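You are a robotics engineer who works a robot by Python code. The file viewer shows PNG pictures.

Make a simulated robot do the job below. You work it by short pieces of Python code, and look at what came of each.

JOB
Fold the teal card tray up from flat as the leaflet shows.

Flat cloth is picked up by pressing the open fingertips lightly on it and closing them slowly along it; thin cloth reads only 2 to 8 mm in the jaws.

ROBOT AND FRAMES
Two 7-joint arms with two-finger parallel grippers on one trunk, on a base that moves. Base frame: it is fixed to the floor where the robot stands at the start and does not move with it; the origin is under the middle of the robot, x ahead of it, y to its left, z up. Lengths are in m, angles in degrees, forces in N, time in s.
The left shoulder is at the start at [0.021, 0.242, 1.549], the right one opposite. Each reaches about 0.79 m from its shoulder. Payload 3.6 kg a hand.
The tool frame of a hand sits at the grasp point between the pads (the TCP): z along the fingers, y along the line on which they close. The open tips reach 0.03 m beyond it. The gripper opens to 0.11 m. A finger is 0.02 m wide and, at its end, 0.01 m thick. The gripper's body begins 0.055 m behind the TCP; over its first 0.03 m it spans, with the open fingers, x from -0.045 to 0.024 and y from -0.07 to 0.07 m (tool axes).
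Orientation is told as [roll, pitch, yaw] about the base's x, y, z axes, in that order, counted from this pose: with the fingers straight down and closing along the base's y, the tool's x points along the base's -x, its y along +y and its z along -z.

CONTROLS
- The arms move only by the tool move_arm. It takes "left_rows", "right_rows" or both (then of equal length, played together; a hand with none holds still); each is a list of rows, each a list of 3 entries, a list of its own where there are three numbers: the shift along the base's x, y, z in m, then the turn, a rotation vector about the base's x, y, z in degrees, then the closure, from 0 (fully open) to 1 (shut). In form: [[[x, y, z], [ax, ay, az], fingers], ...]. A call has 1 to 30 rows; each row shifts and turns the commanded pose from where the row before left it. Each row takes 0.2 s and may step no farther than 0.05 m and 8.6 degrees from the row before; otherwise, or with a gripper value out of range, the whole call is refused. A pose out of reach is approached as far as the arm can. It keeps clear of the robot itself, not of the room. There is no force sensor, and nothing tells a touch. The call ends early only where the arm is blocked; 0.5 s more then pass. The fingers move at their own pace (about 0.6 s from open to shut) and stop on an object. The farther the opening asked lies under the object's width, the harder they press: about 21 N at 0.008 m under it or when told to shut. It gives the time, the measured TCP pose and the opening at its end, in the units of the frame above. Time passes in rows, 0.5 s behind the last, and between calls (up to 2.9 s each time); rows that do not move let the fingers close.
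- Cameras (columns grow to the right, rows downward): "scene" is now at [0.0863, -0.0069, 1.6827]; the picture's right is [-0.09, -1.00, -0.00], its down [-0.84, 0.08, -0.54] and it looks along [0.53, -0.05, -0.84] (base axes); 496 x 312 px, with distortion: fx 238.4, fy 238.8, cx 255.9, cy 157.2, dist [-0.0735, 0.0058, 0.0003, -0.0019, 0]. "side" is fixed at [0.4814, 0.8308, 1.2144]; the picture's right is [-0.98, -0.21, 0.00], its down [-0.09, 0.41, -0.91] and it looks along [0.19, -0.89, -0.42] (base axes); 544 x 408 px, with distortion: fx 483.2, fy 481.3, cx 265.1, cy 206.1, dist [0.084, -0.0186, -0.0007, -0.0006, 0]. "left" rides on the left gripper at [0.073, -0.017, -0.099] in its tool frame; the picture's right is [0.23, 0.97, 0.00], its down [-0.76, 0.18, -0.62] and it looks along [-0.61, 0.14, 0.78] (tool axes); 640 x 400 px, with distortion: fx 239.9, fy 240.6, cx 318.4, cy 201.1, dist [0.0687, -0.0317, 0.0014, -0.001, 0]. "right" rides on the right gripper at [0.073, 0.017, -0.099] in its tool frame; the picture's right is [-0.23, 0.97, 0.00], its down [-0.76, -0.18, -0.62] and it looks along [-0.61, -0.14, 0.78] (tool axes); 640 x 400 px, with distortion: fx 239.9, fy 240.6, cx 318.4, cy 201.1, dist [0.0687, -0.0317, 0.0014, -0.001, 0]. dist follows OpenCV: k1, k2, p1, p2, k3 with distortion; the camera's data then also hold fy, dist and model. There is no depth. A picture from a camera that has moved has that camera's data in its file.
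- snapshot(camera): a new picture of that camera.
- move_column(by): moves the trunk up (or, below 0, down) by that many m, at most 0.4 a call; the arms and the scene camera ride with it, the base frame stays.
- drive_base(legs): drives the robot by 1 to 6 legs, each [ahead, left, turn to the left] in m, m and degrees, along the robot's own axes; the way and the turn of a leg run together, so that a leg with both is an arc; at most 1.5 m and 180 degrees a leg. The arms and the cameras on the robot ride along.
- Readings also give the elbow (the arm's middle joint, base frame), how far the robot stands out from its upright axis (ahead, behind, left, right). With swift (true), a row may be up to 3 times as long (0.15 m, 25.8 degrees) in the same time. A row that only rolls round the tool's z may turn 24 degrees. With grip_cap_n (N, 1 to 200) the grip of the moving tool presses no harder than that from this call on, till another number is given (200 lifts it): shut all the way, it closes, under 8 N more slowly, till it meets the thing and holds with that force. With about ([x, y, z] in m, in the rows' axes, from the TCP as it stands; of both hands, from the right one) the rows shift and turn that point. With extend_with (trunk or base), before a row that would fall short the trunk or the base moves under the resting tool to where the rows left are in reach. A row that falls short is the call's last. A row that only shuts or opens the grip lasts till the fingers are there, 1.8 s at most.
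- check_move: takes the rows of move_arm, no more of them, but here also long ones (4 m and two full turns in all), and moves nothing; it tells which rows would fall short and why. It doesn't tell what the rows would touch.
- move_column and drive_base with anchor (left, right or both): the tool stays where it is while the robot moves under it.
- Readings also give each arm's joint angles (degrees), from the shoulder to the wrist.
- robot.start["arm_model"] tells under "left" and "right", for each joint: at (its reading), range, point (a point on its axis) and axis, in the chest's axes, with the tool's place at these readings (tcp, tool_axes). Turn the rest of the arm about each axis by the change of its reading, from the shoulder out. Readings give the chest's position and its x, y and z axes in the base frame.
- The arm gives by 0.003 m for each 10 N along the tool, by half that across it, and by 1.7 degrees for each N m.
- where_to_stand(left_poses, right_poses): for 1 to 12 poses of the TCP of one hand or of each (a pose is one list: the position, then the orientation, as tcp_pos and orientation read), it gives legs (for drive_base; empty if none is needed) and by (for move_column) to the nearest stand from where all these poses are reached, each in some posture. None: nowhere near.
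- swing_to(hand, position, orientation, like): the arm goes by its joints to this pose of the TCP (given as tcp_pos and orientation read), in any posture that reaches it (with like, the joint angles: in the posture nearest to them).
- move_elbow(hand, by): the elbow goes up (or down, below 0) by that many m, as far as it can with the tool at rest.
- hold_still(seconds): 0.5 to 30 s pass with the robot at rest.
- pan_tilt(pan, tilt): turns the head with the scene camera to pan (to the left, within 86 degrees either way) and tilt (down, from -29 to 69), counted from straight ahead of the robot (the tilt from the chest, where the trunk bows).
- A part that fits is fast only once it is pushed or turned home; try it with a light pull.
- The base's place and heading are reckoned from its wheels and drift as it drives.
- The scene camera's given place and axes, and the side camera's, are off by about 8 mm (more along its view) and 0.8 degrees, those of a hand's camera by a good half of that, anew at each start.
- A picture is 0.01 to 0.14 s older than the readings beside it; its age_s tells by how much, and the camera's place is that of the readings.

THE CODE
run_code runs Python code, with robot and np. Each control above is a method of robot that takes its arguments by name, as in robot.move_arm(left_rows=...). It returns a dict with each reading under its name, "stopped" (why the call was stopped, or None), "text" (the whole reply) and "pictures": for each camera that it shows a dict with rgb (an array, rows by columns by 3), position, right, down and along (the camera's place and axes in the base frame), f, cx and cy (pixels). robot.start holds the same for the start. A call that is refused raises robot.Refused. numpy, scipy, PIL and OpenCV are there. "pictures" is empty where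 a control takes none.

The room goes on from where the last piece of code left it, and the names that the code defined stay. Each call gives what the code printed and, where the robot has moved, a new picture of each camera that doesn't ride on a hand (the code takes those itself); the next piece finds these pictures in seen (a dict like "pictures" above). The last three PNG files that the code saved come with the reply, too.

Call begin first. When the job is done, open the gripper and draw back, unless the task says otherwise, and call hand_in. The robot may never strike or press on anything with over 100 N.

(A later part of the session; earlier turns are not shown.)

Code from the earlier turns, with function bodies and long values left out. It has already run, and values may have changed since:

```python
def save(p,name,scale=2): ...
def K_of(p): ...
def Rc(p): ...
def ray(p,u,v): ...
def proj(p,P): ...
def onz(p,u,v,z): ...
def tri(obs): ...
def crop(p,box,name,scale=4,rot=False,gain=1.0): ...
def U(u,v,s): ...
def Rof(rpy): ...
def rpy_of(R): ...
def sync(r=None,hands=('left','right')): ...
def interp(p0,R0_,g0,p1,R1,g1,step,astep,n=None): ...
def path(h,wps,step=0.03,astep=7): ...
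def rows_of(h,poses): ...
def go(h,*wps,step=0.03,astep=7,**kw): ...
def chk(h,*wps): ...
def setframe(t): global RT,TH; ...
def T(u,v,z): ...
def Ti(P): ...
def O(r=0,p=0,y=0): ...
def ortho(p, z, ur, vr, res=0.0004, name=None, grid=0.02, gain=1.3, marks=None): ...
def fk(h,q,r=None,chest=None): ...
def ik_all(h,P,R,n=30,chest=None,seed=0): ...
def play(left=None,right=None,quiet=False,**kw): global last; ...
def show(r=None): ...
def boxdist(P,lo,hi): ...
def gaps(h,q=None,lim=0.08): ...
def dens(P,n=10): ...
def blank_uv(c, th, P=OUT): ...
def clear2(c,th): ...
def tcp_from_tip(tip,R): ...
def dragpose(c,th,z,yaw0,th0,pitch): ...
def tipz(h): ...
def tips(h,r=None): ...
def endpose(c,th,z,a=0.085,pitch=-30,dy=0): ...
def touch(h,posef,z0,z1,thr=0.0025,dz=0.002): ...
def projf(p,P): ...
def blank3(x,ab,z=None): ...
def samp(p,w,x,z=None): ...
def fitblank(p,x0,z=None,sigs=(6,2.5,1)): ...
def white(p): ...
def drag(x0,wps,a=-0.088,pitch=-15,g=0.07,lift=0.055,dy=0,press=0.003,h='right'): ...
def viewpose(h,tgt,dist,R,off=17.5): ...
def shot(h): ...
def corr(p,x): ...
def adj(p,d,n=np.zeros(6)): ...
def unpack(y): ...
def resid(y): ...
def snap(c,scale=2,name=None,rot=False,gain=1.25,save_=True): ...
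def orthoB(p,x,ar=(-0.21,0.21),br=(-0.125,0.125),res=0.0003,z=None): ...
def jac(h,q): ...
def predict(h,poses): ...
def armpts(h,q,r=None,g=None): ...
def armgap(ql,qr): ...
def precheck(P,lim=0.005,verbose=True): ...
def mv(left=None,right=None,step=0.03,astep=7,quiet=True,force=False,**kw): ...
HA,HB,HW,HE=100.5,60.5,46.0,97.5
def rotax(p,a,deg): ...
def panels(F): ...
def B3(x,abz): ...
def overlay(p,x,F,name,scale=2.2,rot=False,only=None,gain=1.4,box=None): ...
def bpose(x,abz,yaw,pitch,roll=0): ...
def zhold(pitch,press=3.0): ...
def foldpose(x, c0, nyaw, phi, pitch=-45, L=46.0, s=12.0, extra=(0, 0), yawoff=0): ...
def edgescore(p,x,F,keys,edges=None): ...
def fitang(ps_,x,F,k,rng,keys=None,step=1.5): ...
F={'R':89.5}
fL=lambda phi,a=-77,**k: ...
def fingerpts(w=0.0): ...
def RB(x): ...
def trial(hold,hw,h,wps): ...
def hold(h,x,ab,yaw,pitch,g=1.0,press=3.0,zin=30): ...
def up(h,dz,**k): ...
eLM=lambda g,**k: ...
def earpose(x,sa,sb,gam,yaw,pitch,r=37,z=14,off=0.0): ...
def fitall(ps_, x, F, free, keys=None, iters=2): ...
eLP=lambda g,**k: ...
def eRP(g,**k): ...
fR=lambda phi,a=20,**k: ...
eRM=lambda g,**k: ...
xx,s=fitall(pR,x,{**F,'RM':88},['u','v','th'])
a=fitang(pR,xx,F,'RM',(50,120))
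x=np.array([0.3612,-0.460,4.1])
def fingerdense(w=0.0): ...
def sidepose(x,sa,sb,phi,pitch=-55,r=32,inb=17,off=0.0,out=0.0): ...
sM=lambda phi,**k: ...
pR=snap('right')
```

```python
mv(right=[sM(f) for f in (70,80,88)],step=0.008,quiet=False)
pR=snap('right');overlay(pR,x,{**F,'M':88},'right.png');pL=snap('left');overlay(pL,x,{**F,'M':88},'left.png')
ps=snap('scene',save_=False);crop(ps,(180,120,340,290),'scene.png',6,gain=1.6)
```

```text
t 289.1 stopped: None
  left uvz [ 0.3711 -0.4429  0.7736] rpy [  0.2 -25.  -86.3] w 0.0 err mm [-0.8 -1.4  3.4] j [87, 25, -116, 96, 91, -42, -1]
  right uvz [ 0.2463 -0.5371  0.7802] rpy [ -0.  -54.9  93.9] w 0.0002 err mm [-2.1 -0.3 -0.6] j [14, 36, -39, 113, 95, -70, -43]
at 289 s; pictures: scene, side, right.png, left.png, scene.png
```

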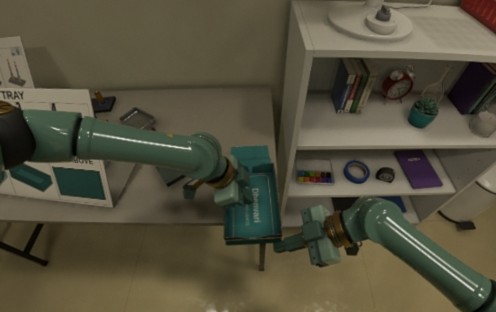

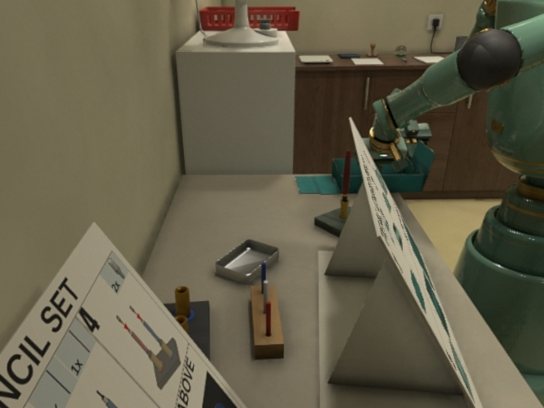

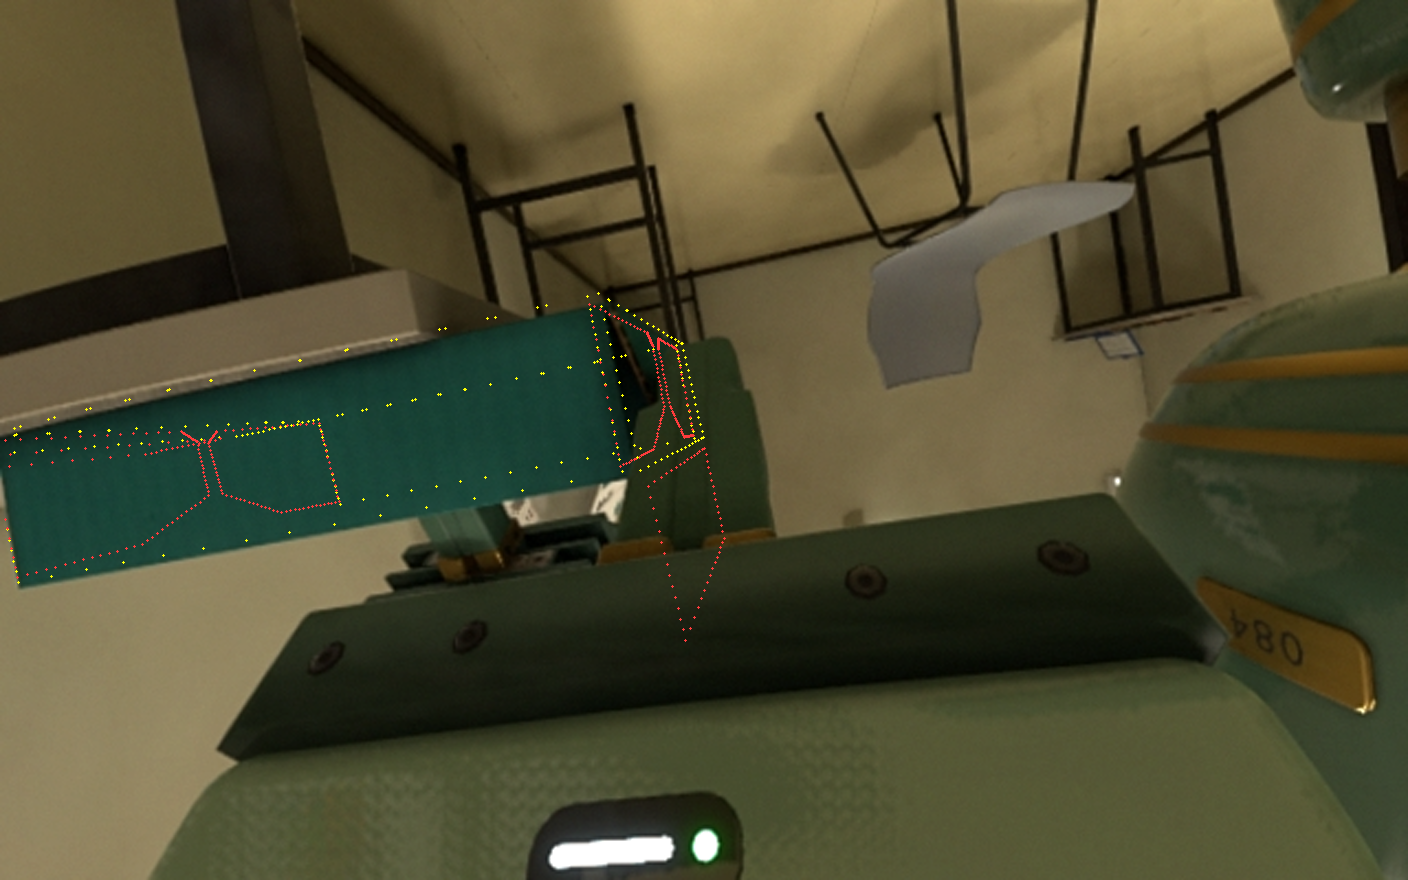

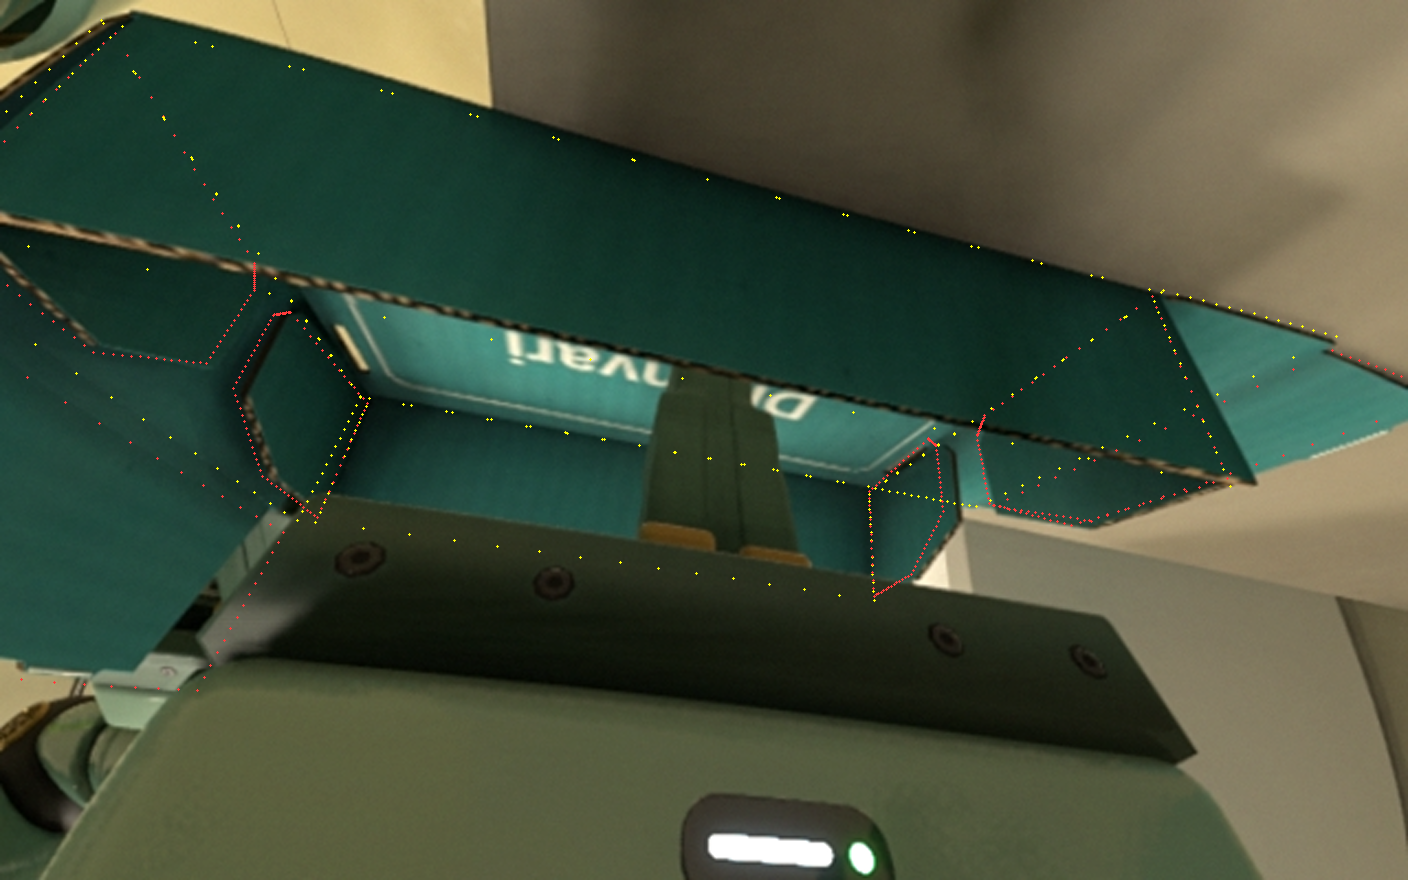

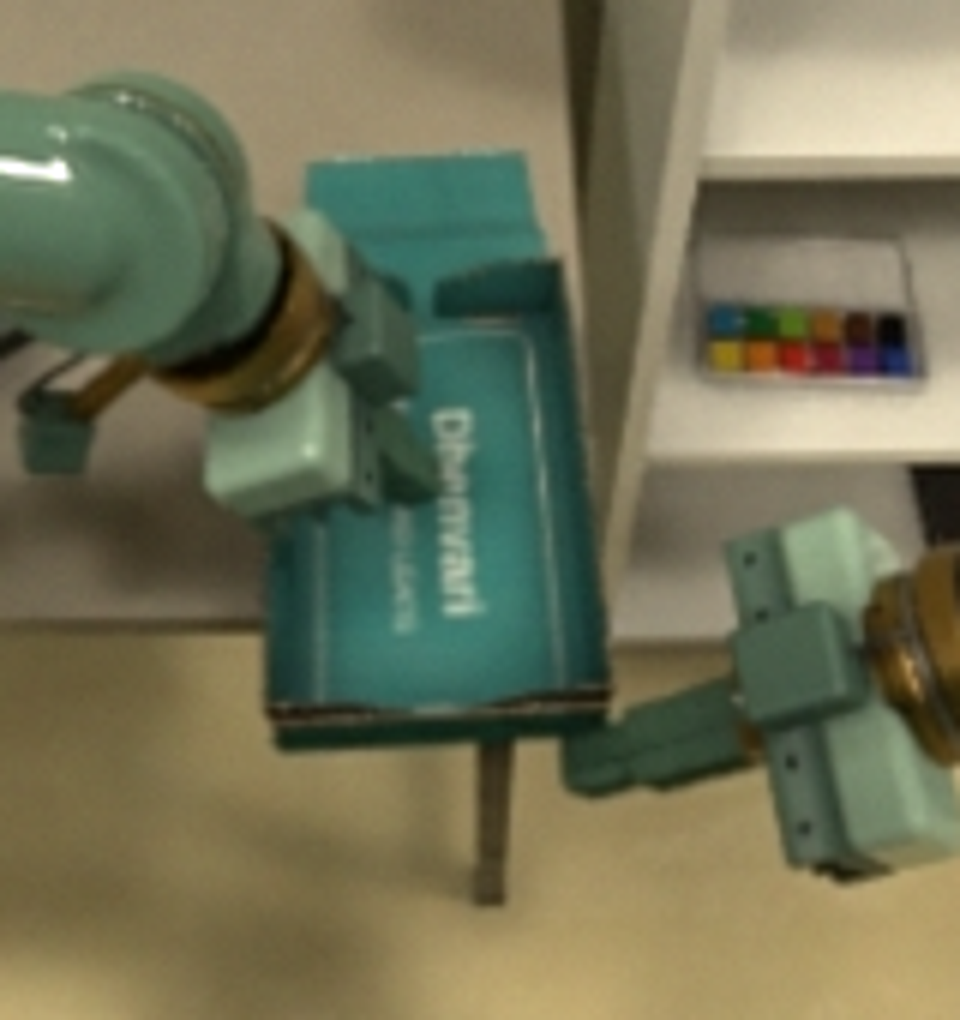

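```python
mv(right=[sM(88,off=-3,r=31),sM(88,off=-6,r=31)],step=0.003,quiet=False)
pL=snap('left');fitang(pL,x,F,'M',(70,100),['Mi'],step=1);overlay(pL,x,{**F,'M':90},'left.png')
pR=snap('right');overlay(pR,x,{**F,'M':90},'a.png')
mv(right=[sM(f) for f in (85,75,65,55,45)]+[sM(45,out=40),bpose(x,(-120,-140,70),80,-35)],step=0.012)
pR=snap('right');a=fitang(pR,x,F,'M',(30,95),['M','Mi']);overlay(pR,x,{**F,'M':a},'right.png')
```

```text
t 290.2 stopped: None
  left uvz [ 0.3713 -0.4432  0.7736] rpy [  0.3 -25.  -86.3] w 0.0 err mm [-0.6 -1.7  3.4] j [87, 25, -116, 96, 90, -42, -1]
  right uvz [ 0.2534 -0.5381  0.7805] rpy [ -0.1 -55.1  94.1] w 0.0002 err mm [-1.1 -1.7  0.5] j [15, 35, -39, 112, 96, -70, -43]
 fit M [(85.0, 0.61), (87.0, 0.59), (94.0, 0.51)]
 fit M [(72.0, 1.17), (78.0, 1.07), (66.0, 1.03)]
at 294 s; pictures: scene, side, left.png, a.png, right.png
```

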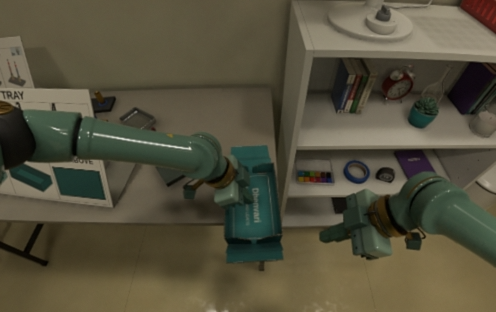

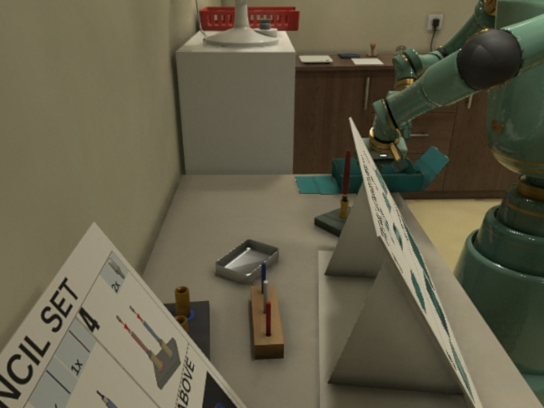

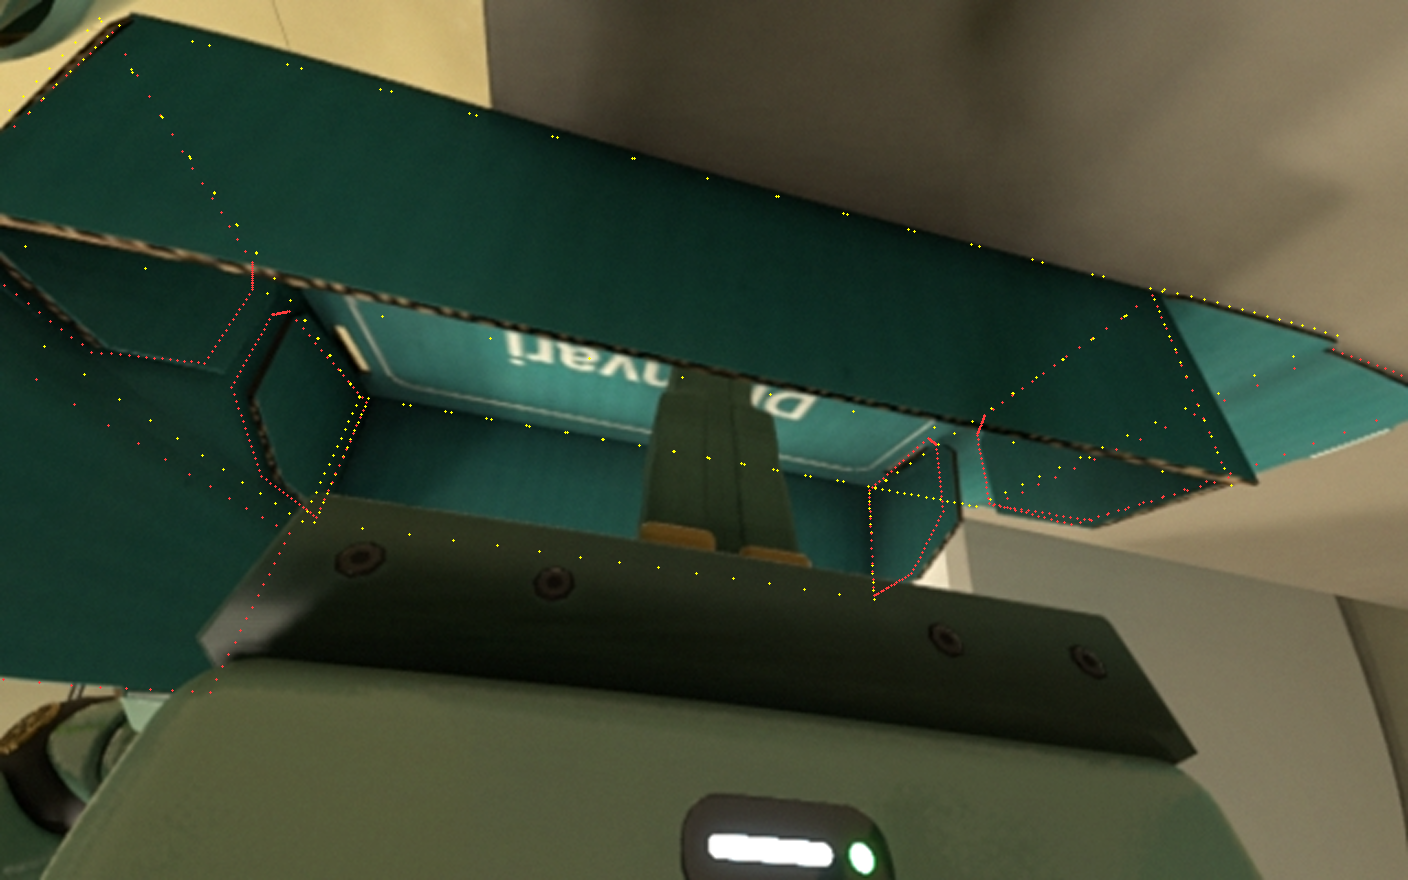

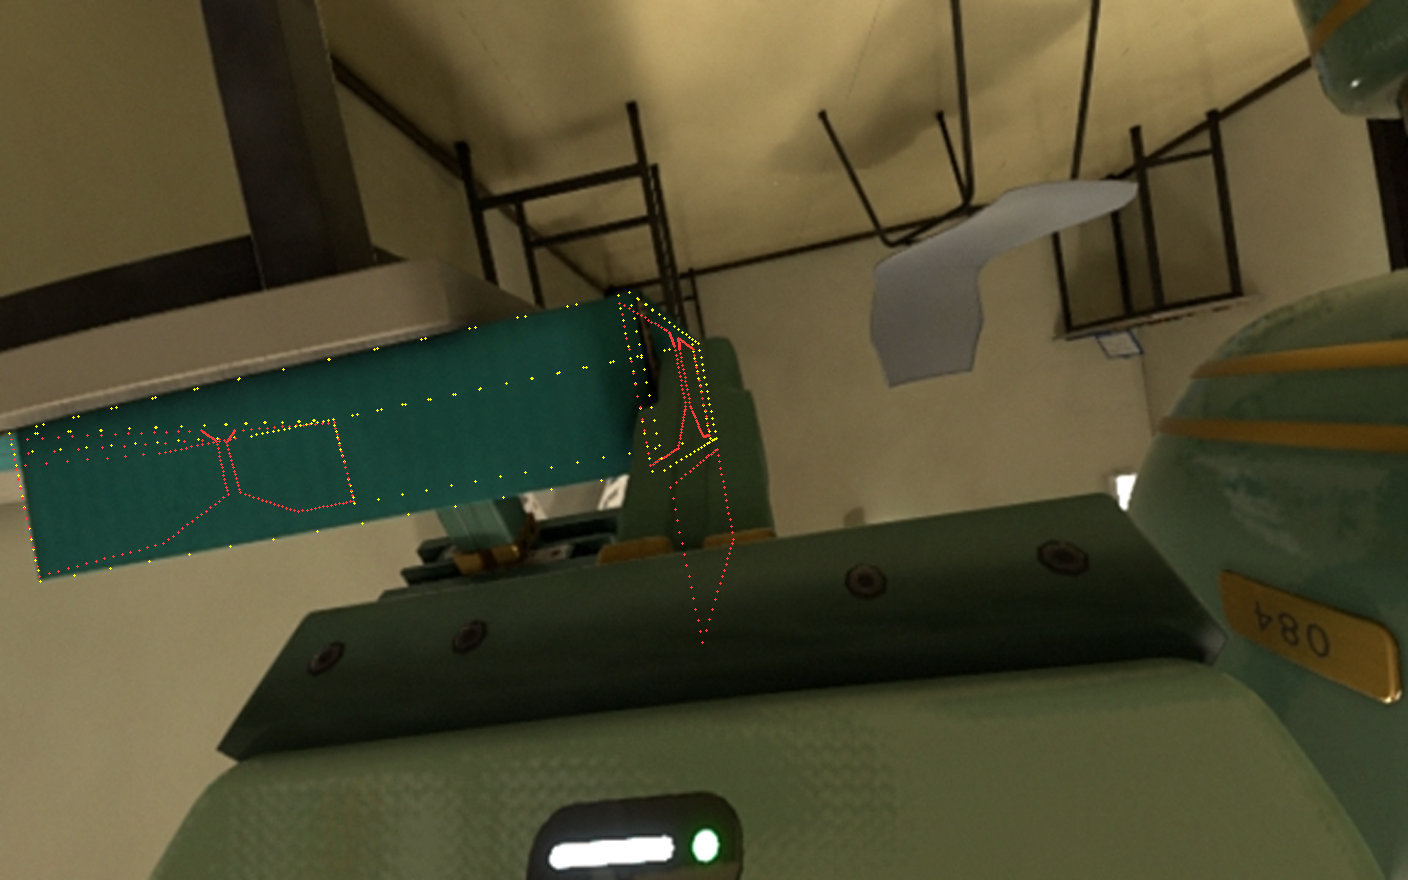

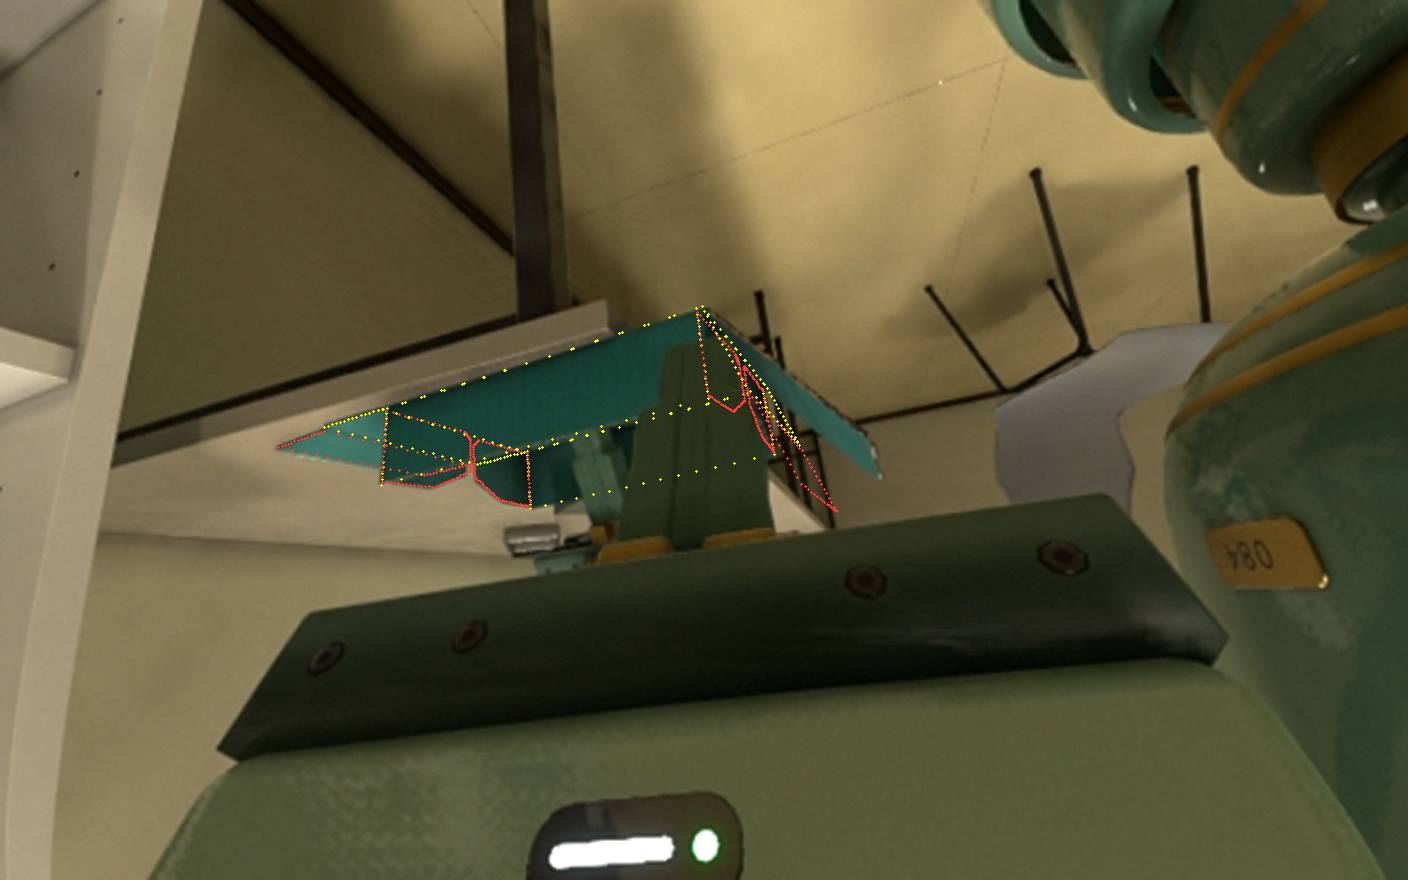

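```python
F.update(M=54,RP=90,LM=89,RM=89)
mv(right=[(T(0.27,-0.70,0.90),O(0,-35,60))])
up('left',0.025,step=0.008)
mv(left=[bpose(x,(12,5,75),-90,-25),(*bpose(x,(0,30,85),0,0),0.65)])
pL=snap('left');xx,s=fitblank(pL,x);print(xx,s);overlay(pL,xx,F,'left.png')
```

```text
[ 0.36216264 -0.46047681  3.30564988] 0.95835910607022
at 300 s; pictures: scene, side, left.png
```

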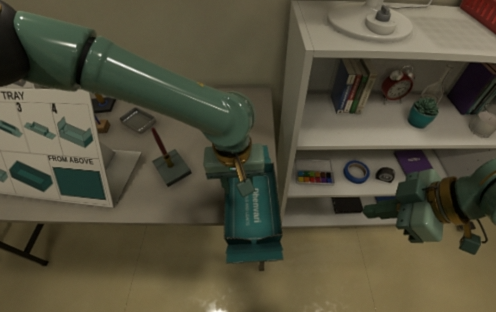

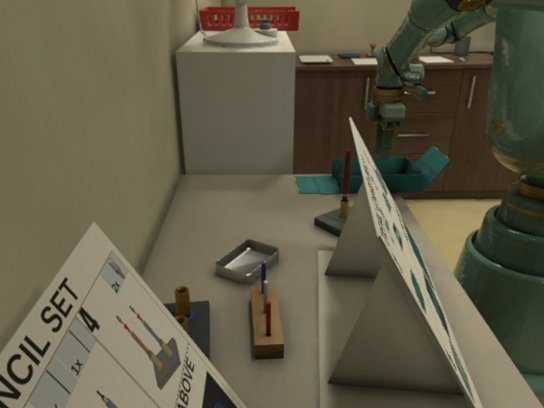

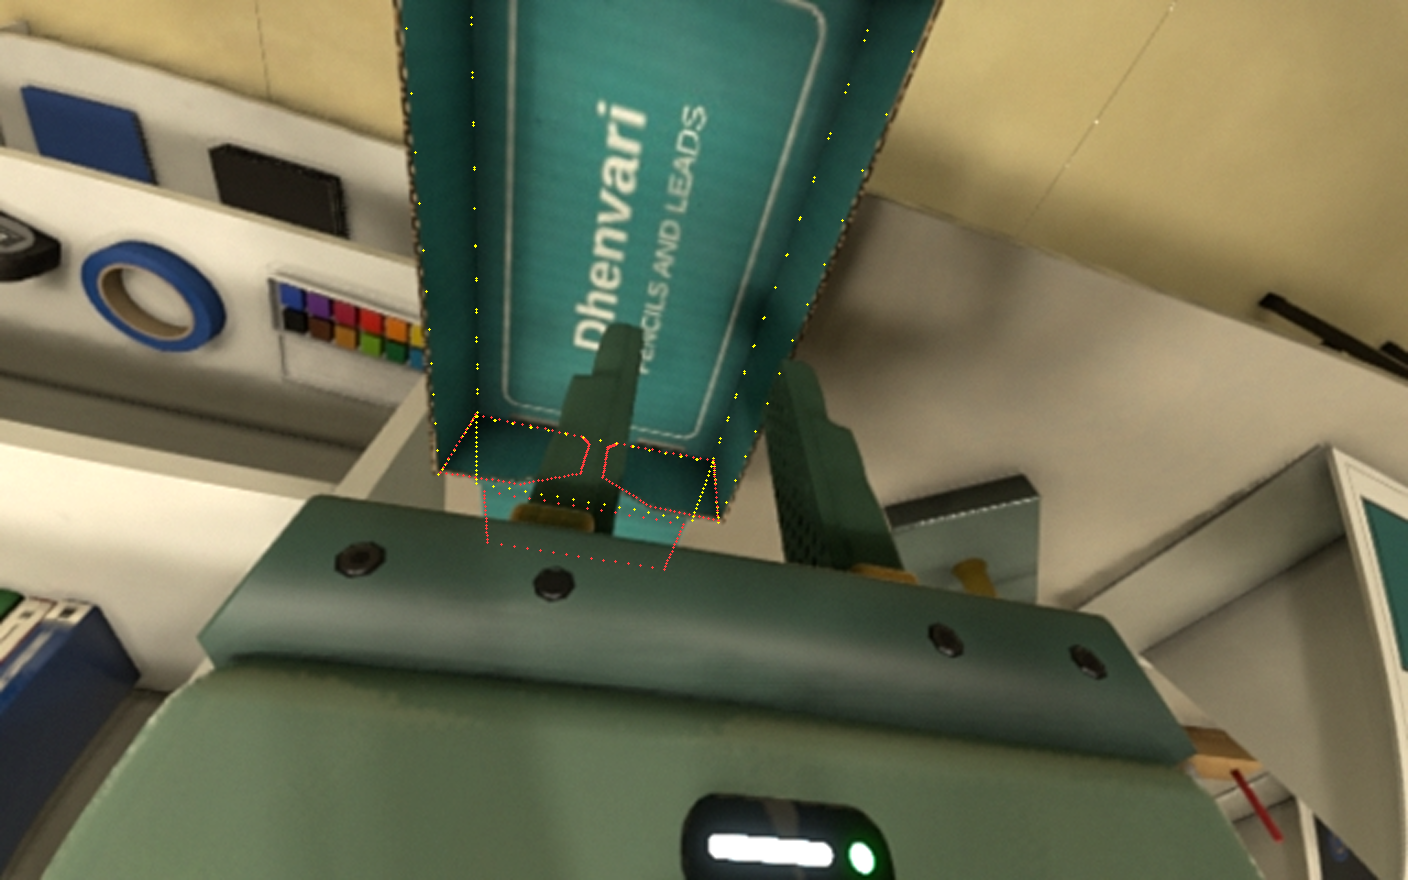

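```python
x=xx
gL=lambda x,z:bpose(x,(0,61,z),0,0)
mv(left=[gL(x,70),gL(x,45),gL(x,19)],step=0.012,quiet=False)
mv(left=[(None,None,0.93)]);mv(left=[(None,None,1.0)],quiet=False,grip_cap_n=15)
x1=np.array([0.385,-0.437,-90.0])
xs=[x+(x1-x)*t for t in np.linspace(0,1,7)]
print([min(clear2(w[:2],w[2])[k] for k in('shelf',)) for w in xs])
mv(left=[gL(x,21)],step=0.002)
mv(left=[gL(w,21) for w in xs[1:]],step=0.01,astep=4,quiet=False)
pL=snap('left');xx,s=fitblank(pL,x1);print(xx,s);overlay(pL,xx,F,'left.png')
```

```text
t 302.4 stopped: None
  left uvz [ 0.3561 -0.4009  0.7887] rpy [0.2 0.  3.2] w 0.0381 err mm [-2.6 -1.3 -1.6] j [100, 16, -127, 99, 101, -63, 105]
  right uvz [ 0.2686 -0.7028  0.8984] rpy [  0. -35.  60.] w 0.0002 err mm [-1.4 -2.8 -1.6] j [6, 72, -18, 142, 85, -67, 11]
t 304.1 stopped: None
  left uvz [ 0.3563 -0.4006  0.7892] rpy [0.1 0.  3.2] w 0.0015 err mm [-2.3 -1.1 -1.1] j [100, 16, -127, 99, 102, -63, 105]
  right uvz [ 0.2686 -0.703   0.8984] rpy [  0. -35.  60.] w 0.0002 err mm [-1.4 -3.  -1.6] j [6, 72, -18, 142, 85, -67, 11]
[0.059, 0.03, 0.034, 0.03, 0.039, 0.06, 0.079]
t 309.9 stopped: None
  left uvz [ 0.4432 -0.4384  0.7922] rpy [  0.2   0.1 -90. ] w 0.0015 err mm [-2.8 -1.4 -0.1] j [89, 9, -111, 72, 109, -78, -3]
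  right uvz [ 0.2687 -0.7029  0.8984] rpy [  0. -35.  60.] w 0.0002 err mm [-1.3 -2.9 -1.6] j [6, 72, -18, 142, 85, -67, 10]
[  0.38482055  -0.43923029 -90.13025324] 0.9699332631037049
at 310 s; pictures: scene, side, left.png
```

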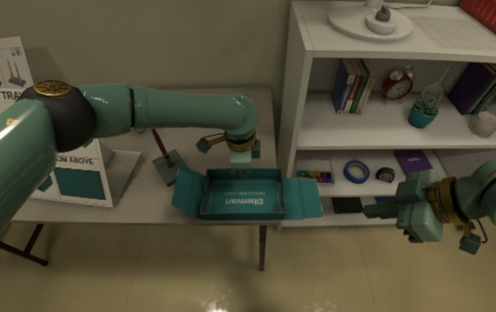

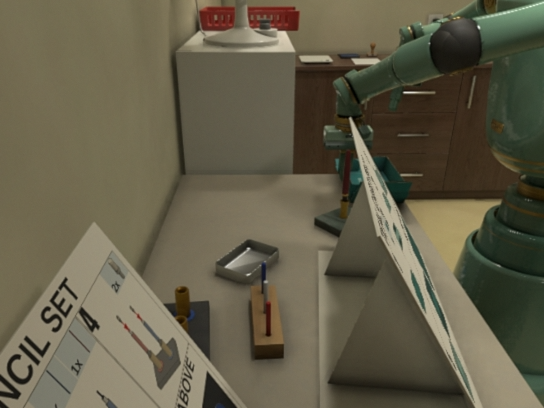

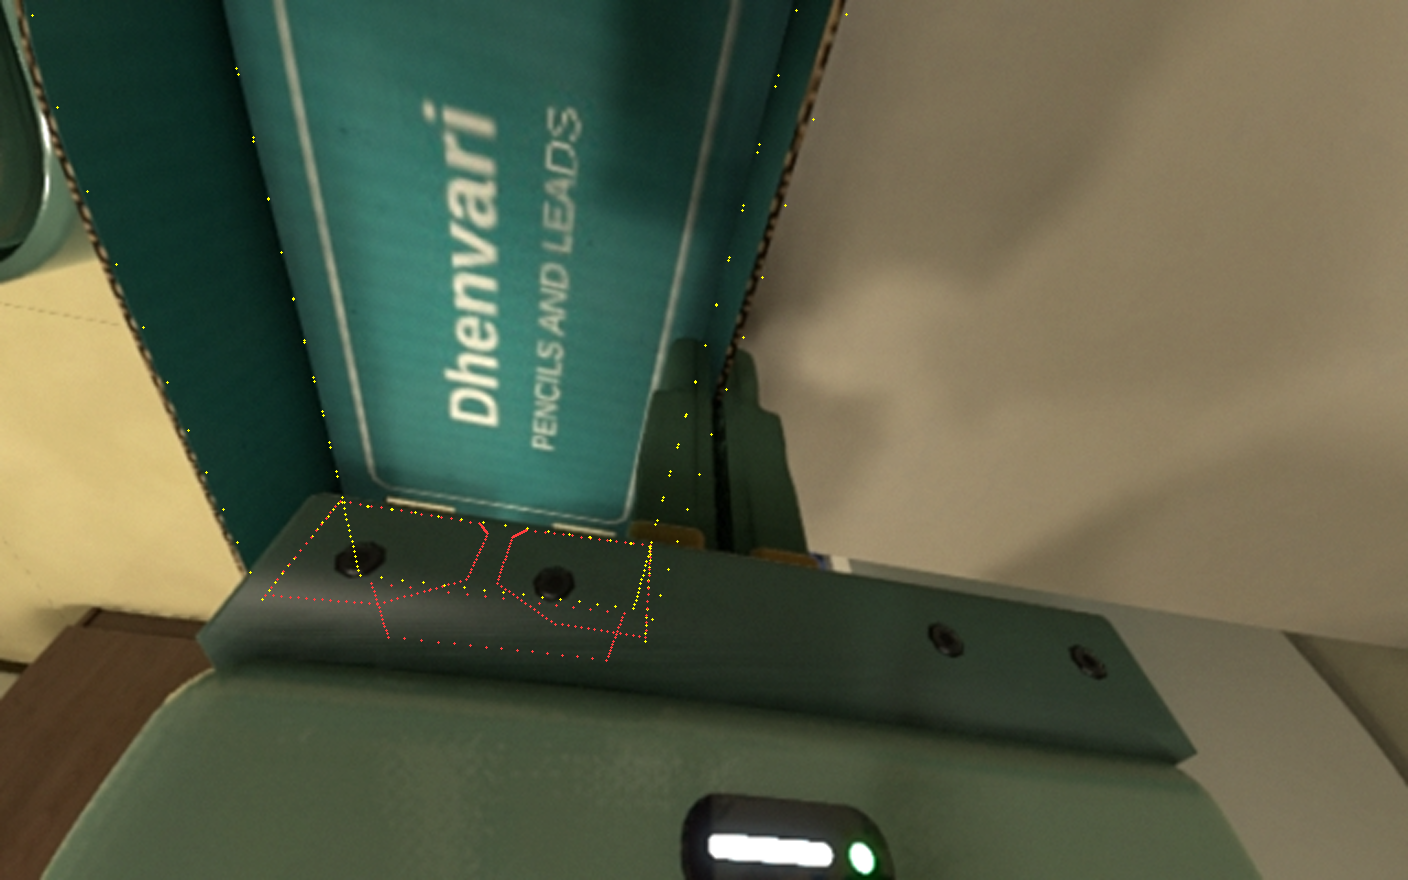

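```python
mv(left=[gL(x1,19.5)],step=0.002);mv(left=[(None,None,0.72)],grip_cap_n=200)
mv(left=[gL(x1,70)],step=0.015)
x=xx
mv(left=[(*bpose(x,(20,10,90),0,-10),1.0)])
pL=snap('left');xx,s=fitblank(pL,x);print(xx,s)
if s>0.8: x=xx
hold('left',x,(10,0),0,-12)
def fP(phi,**k):
    eps=np.clip(phi-3,15,45);return foldpose(x,(HA,0),0,phi,pitch=-(90-eps),L=97,s=65,**k)
mv(right=[(*fP(-6,extra=(100,70)),0.45),fP(-6,extra=(85,0))],quiet=False);print(gaps('right'))
pR=snap('right');overlay(pR,x,F,'right.png');overlay(pL,x,F,'left.png')
```

```text
[  0.38573563  -0.43895764 -90.00580198] 0.991166004124469
left hold press mm 2.6
t 318.6 stopped: None
  left uvz [ 0.3836 -0.4439  0.7728] rpy [ -0.1 -11.9 -90.1] w 0.0 err mm [-2.1 -1.2  2.5] j [85, 19, -110, 89, 97, -64, 1]
  right uvz [ 0.3855 -0.6906  0.7107] rpy [ -0.5 -75.4  90.4] w 0.061 err mm [-0.2 -1.2 -1.4] j [34, 25, -26, 42, 145, -104, -85]
{}
at 319 s; pictures: scene, side, right.png, left.png
```

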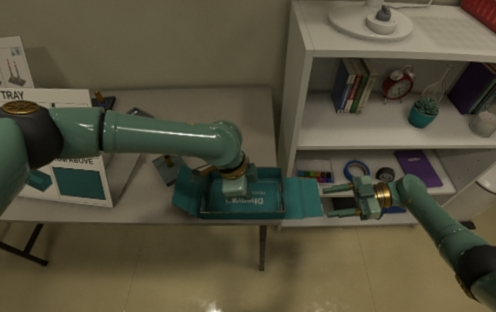

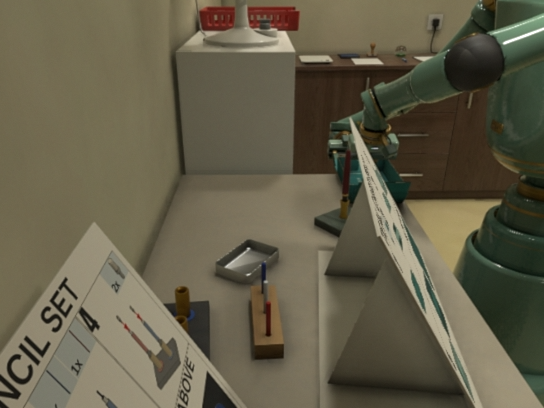

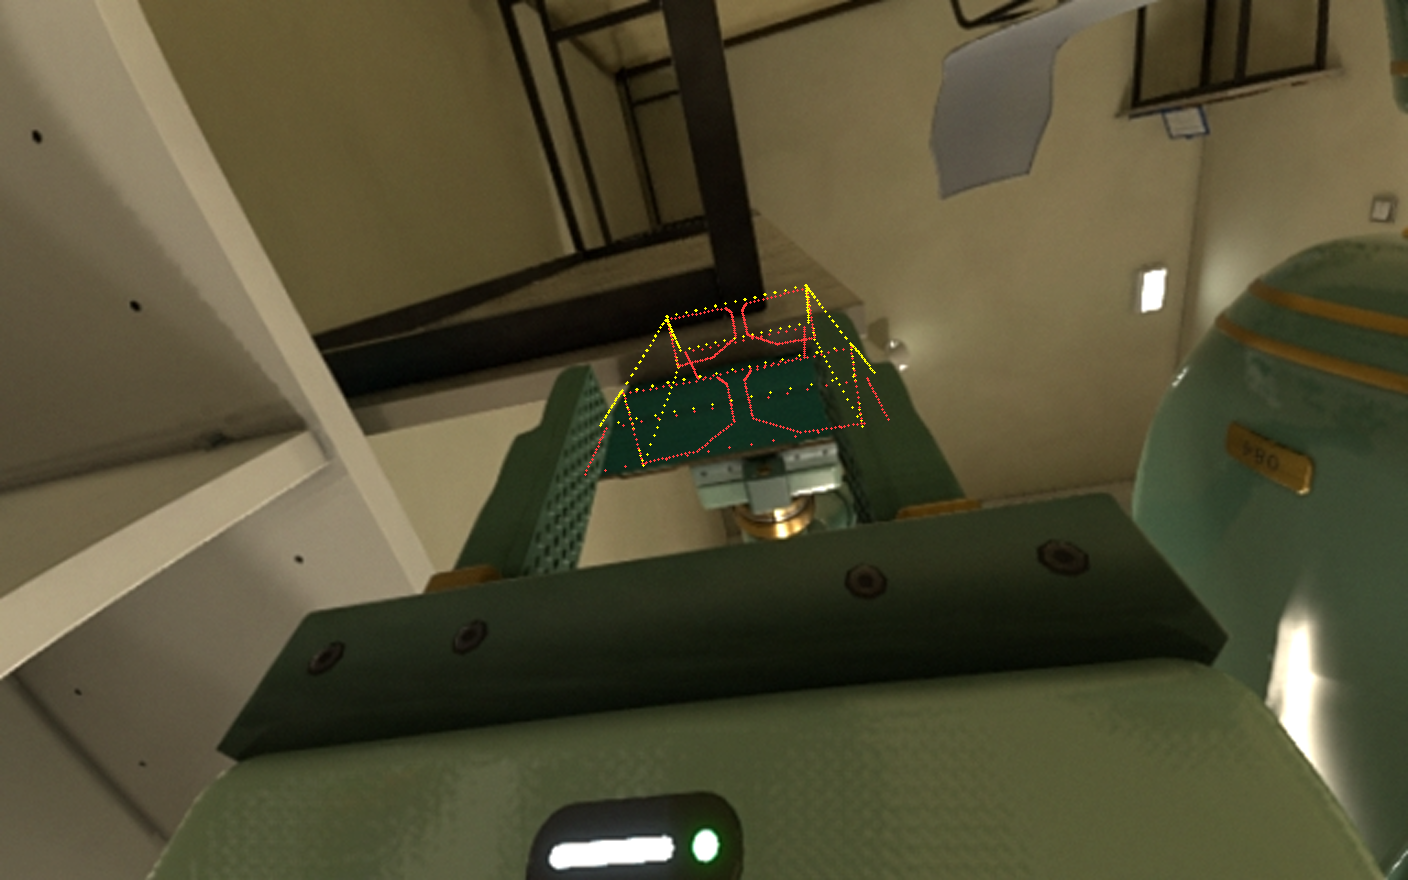

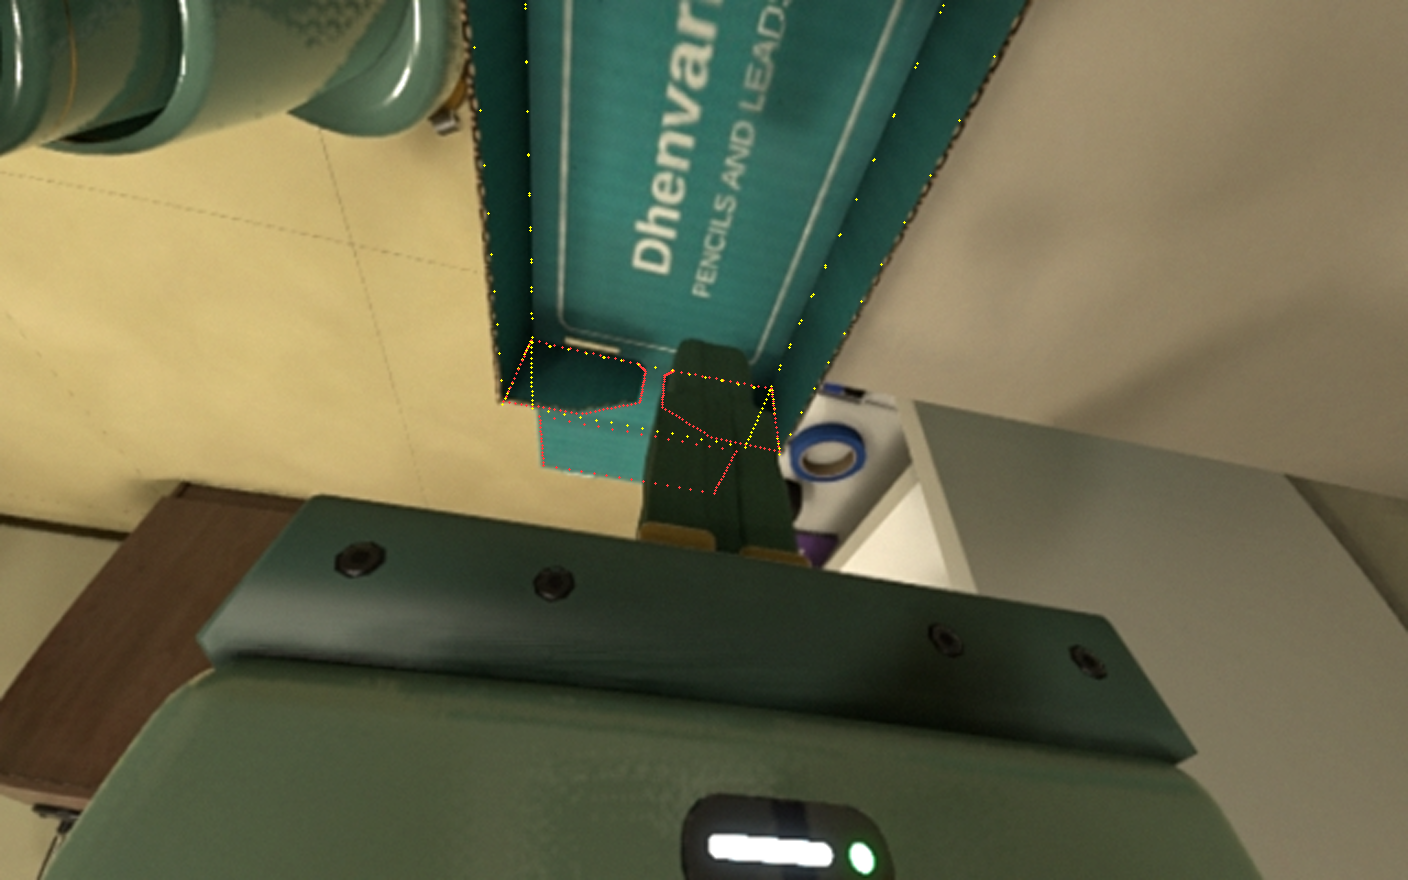

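```python
mv(right=[fP(-6)],step=0.015)
mv(right=[fP(f) for f in (0,5,10,15,20,26,32,38,44,50,58,66,74)],step=0.012,astep=5,quiet=False)
pR=snap('right');overlay(pR,x,{**F,'P':74},'a.png')
mv(right=[fP(f) for f in (80,86,91)],step=0.005,quiet=False)
pR=snap('right');overlay(pR,x,{**F,'P':90},'right.png');fitang(pR,x,F,'P',(70,100),['P'],step=1)
ps=snap('scene',save_=False);crop(ps,(160,130,380,250),'scene.png',6,gain=1.6)
```

```text
t 323.9 stopped: None
  left uvz [ 0.3839 -0.4439  0.7728] rpy [ -0.  -11.9 -90.1] w 0.0 err mm [-1.8 -1.1  2.5] j [85, 19, -110, 89, 97, -64, 1]
  right uvz [ 0.3831 -0.5781  0.7839] rpy [ -0.4 -45.1  90.2] w 0.061 err mm [-2.6 -1.1 -2.4] j [36, 33, -44, 93, 102, -77, -39]
t 325.0 stopped: None
  left uvz [ 0.3838 -0.4437  0.7728] rpy [ -0.1 -11.8 -90.4] w 0.0 err mm [-1.9 -1.   2.5] j [85, 19, -110, 89, 97, -64, 1]
  right uvz [ 0.3827 -0.5699  0.7865] rpy [ -0.4 -45.2  90.1] w 0.0605 err mm [-3.  -2.2 -1.3] j [37, 32, -44, 93, 100, -77, -37]
 fit P [(70.0, 0.34), (75.0, 0.33), (100.0, 0.3)]
at 325 s; pictures: scene, side, a.png, right.png, scene.png
```

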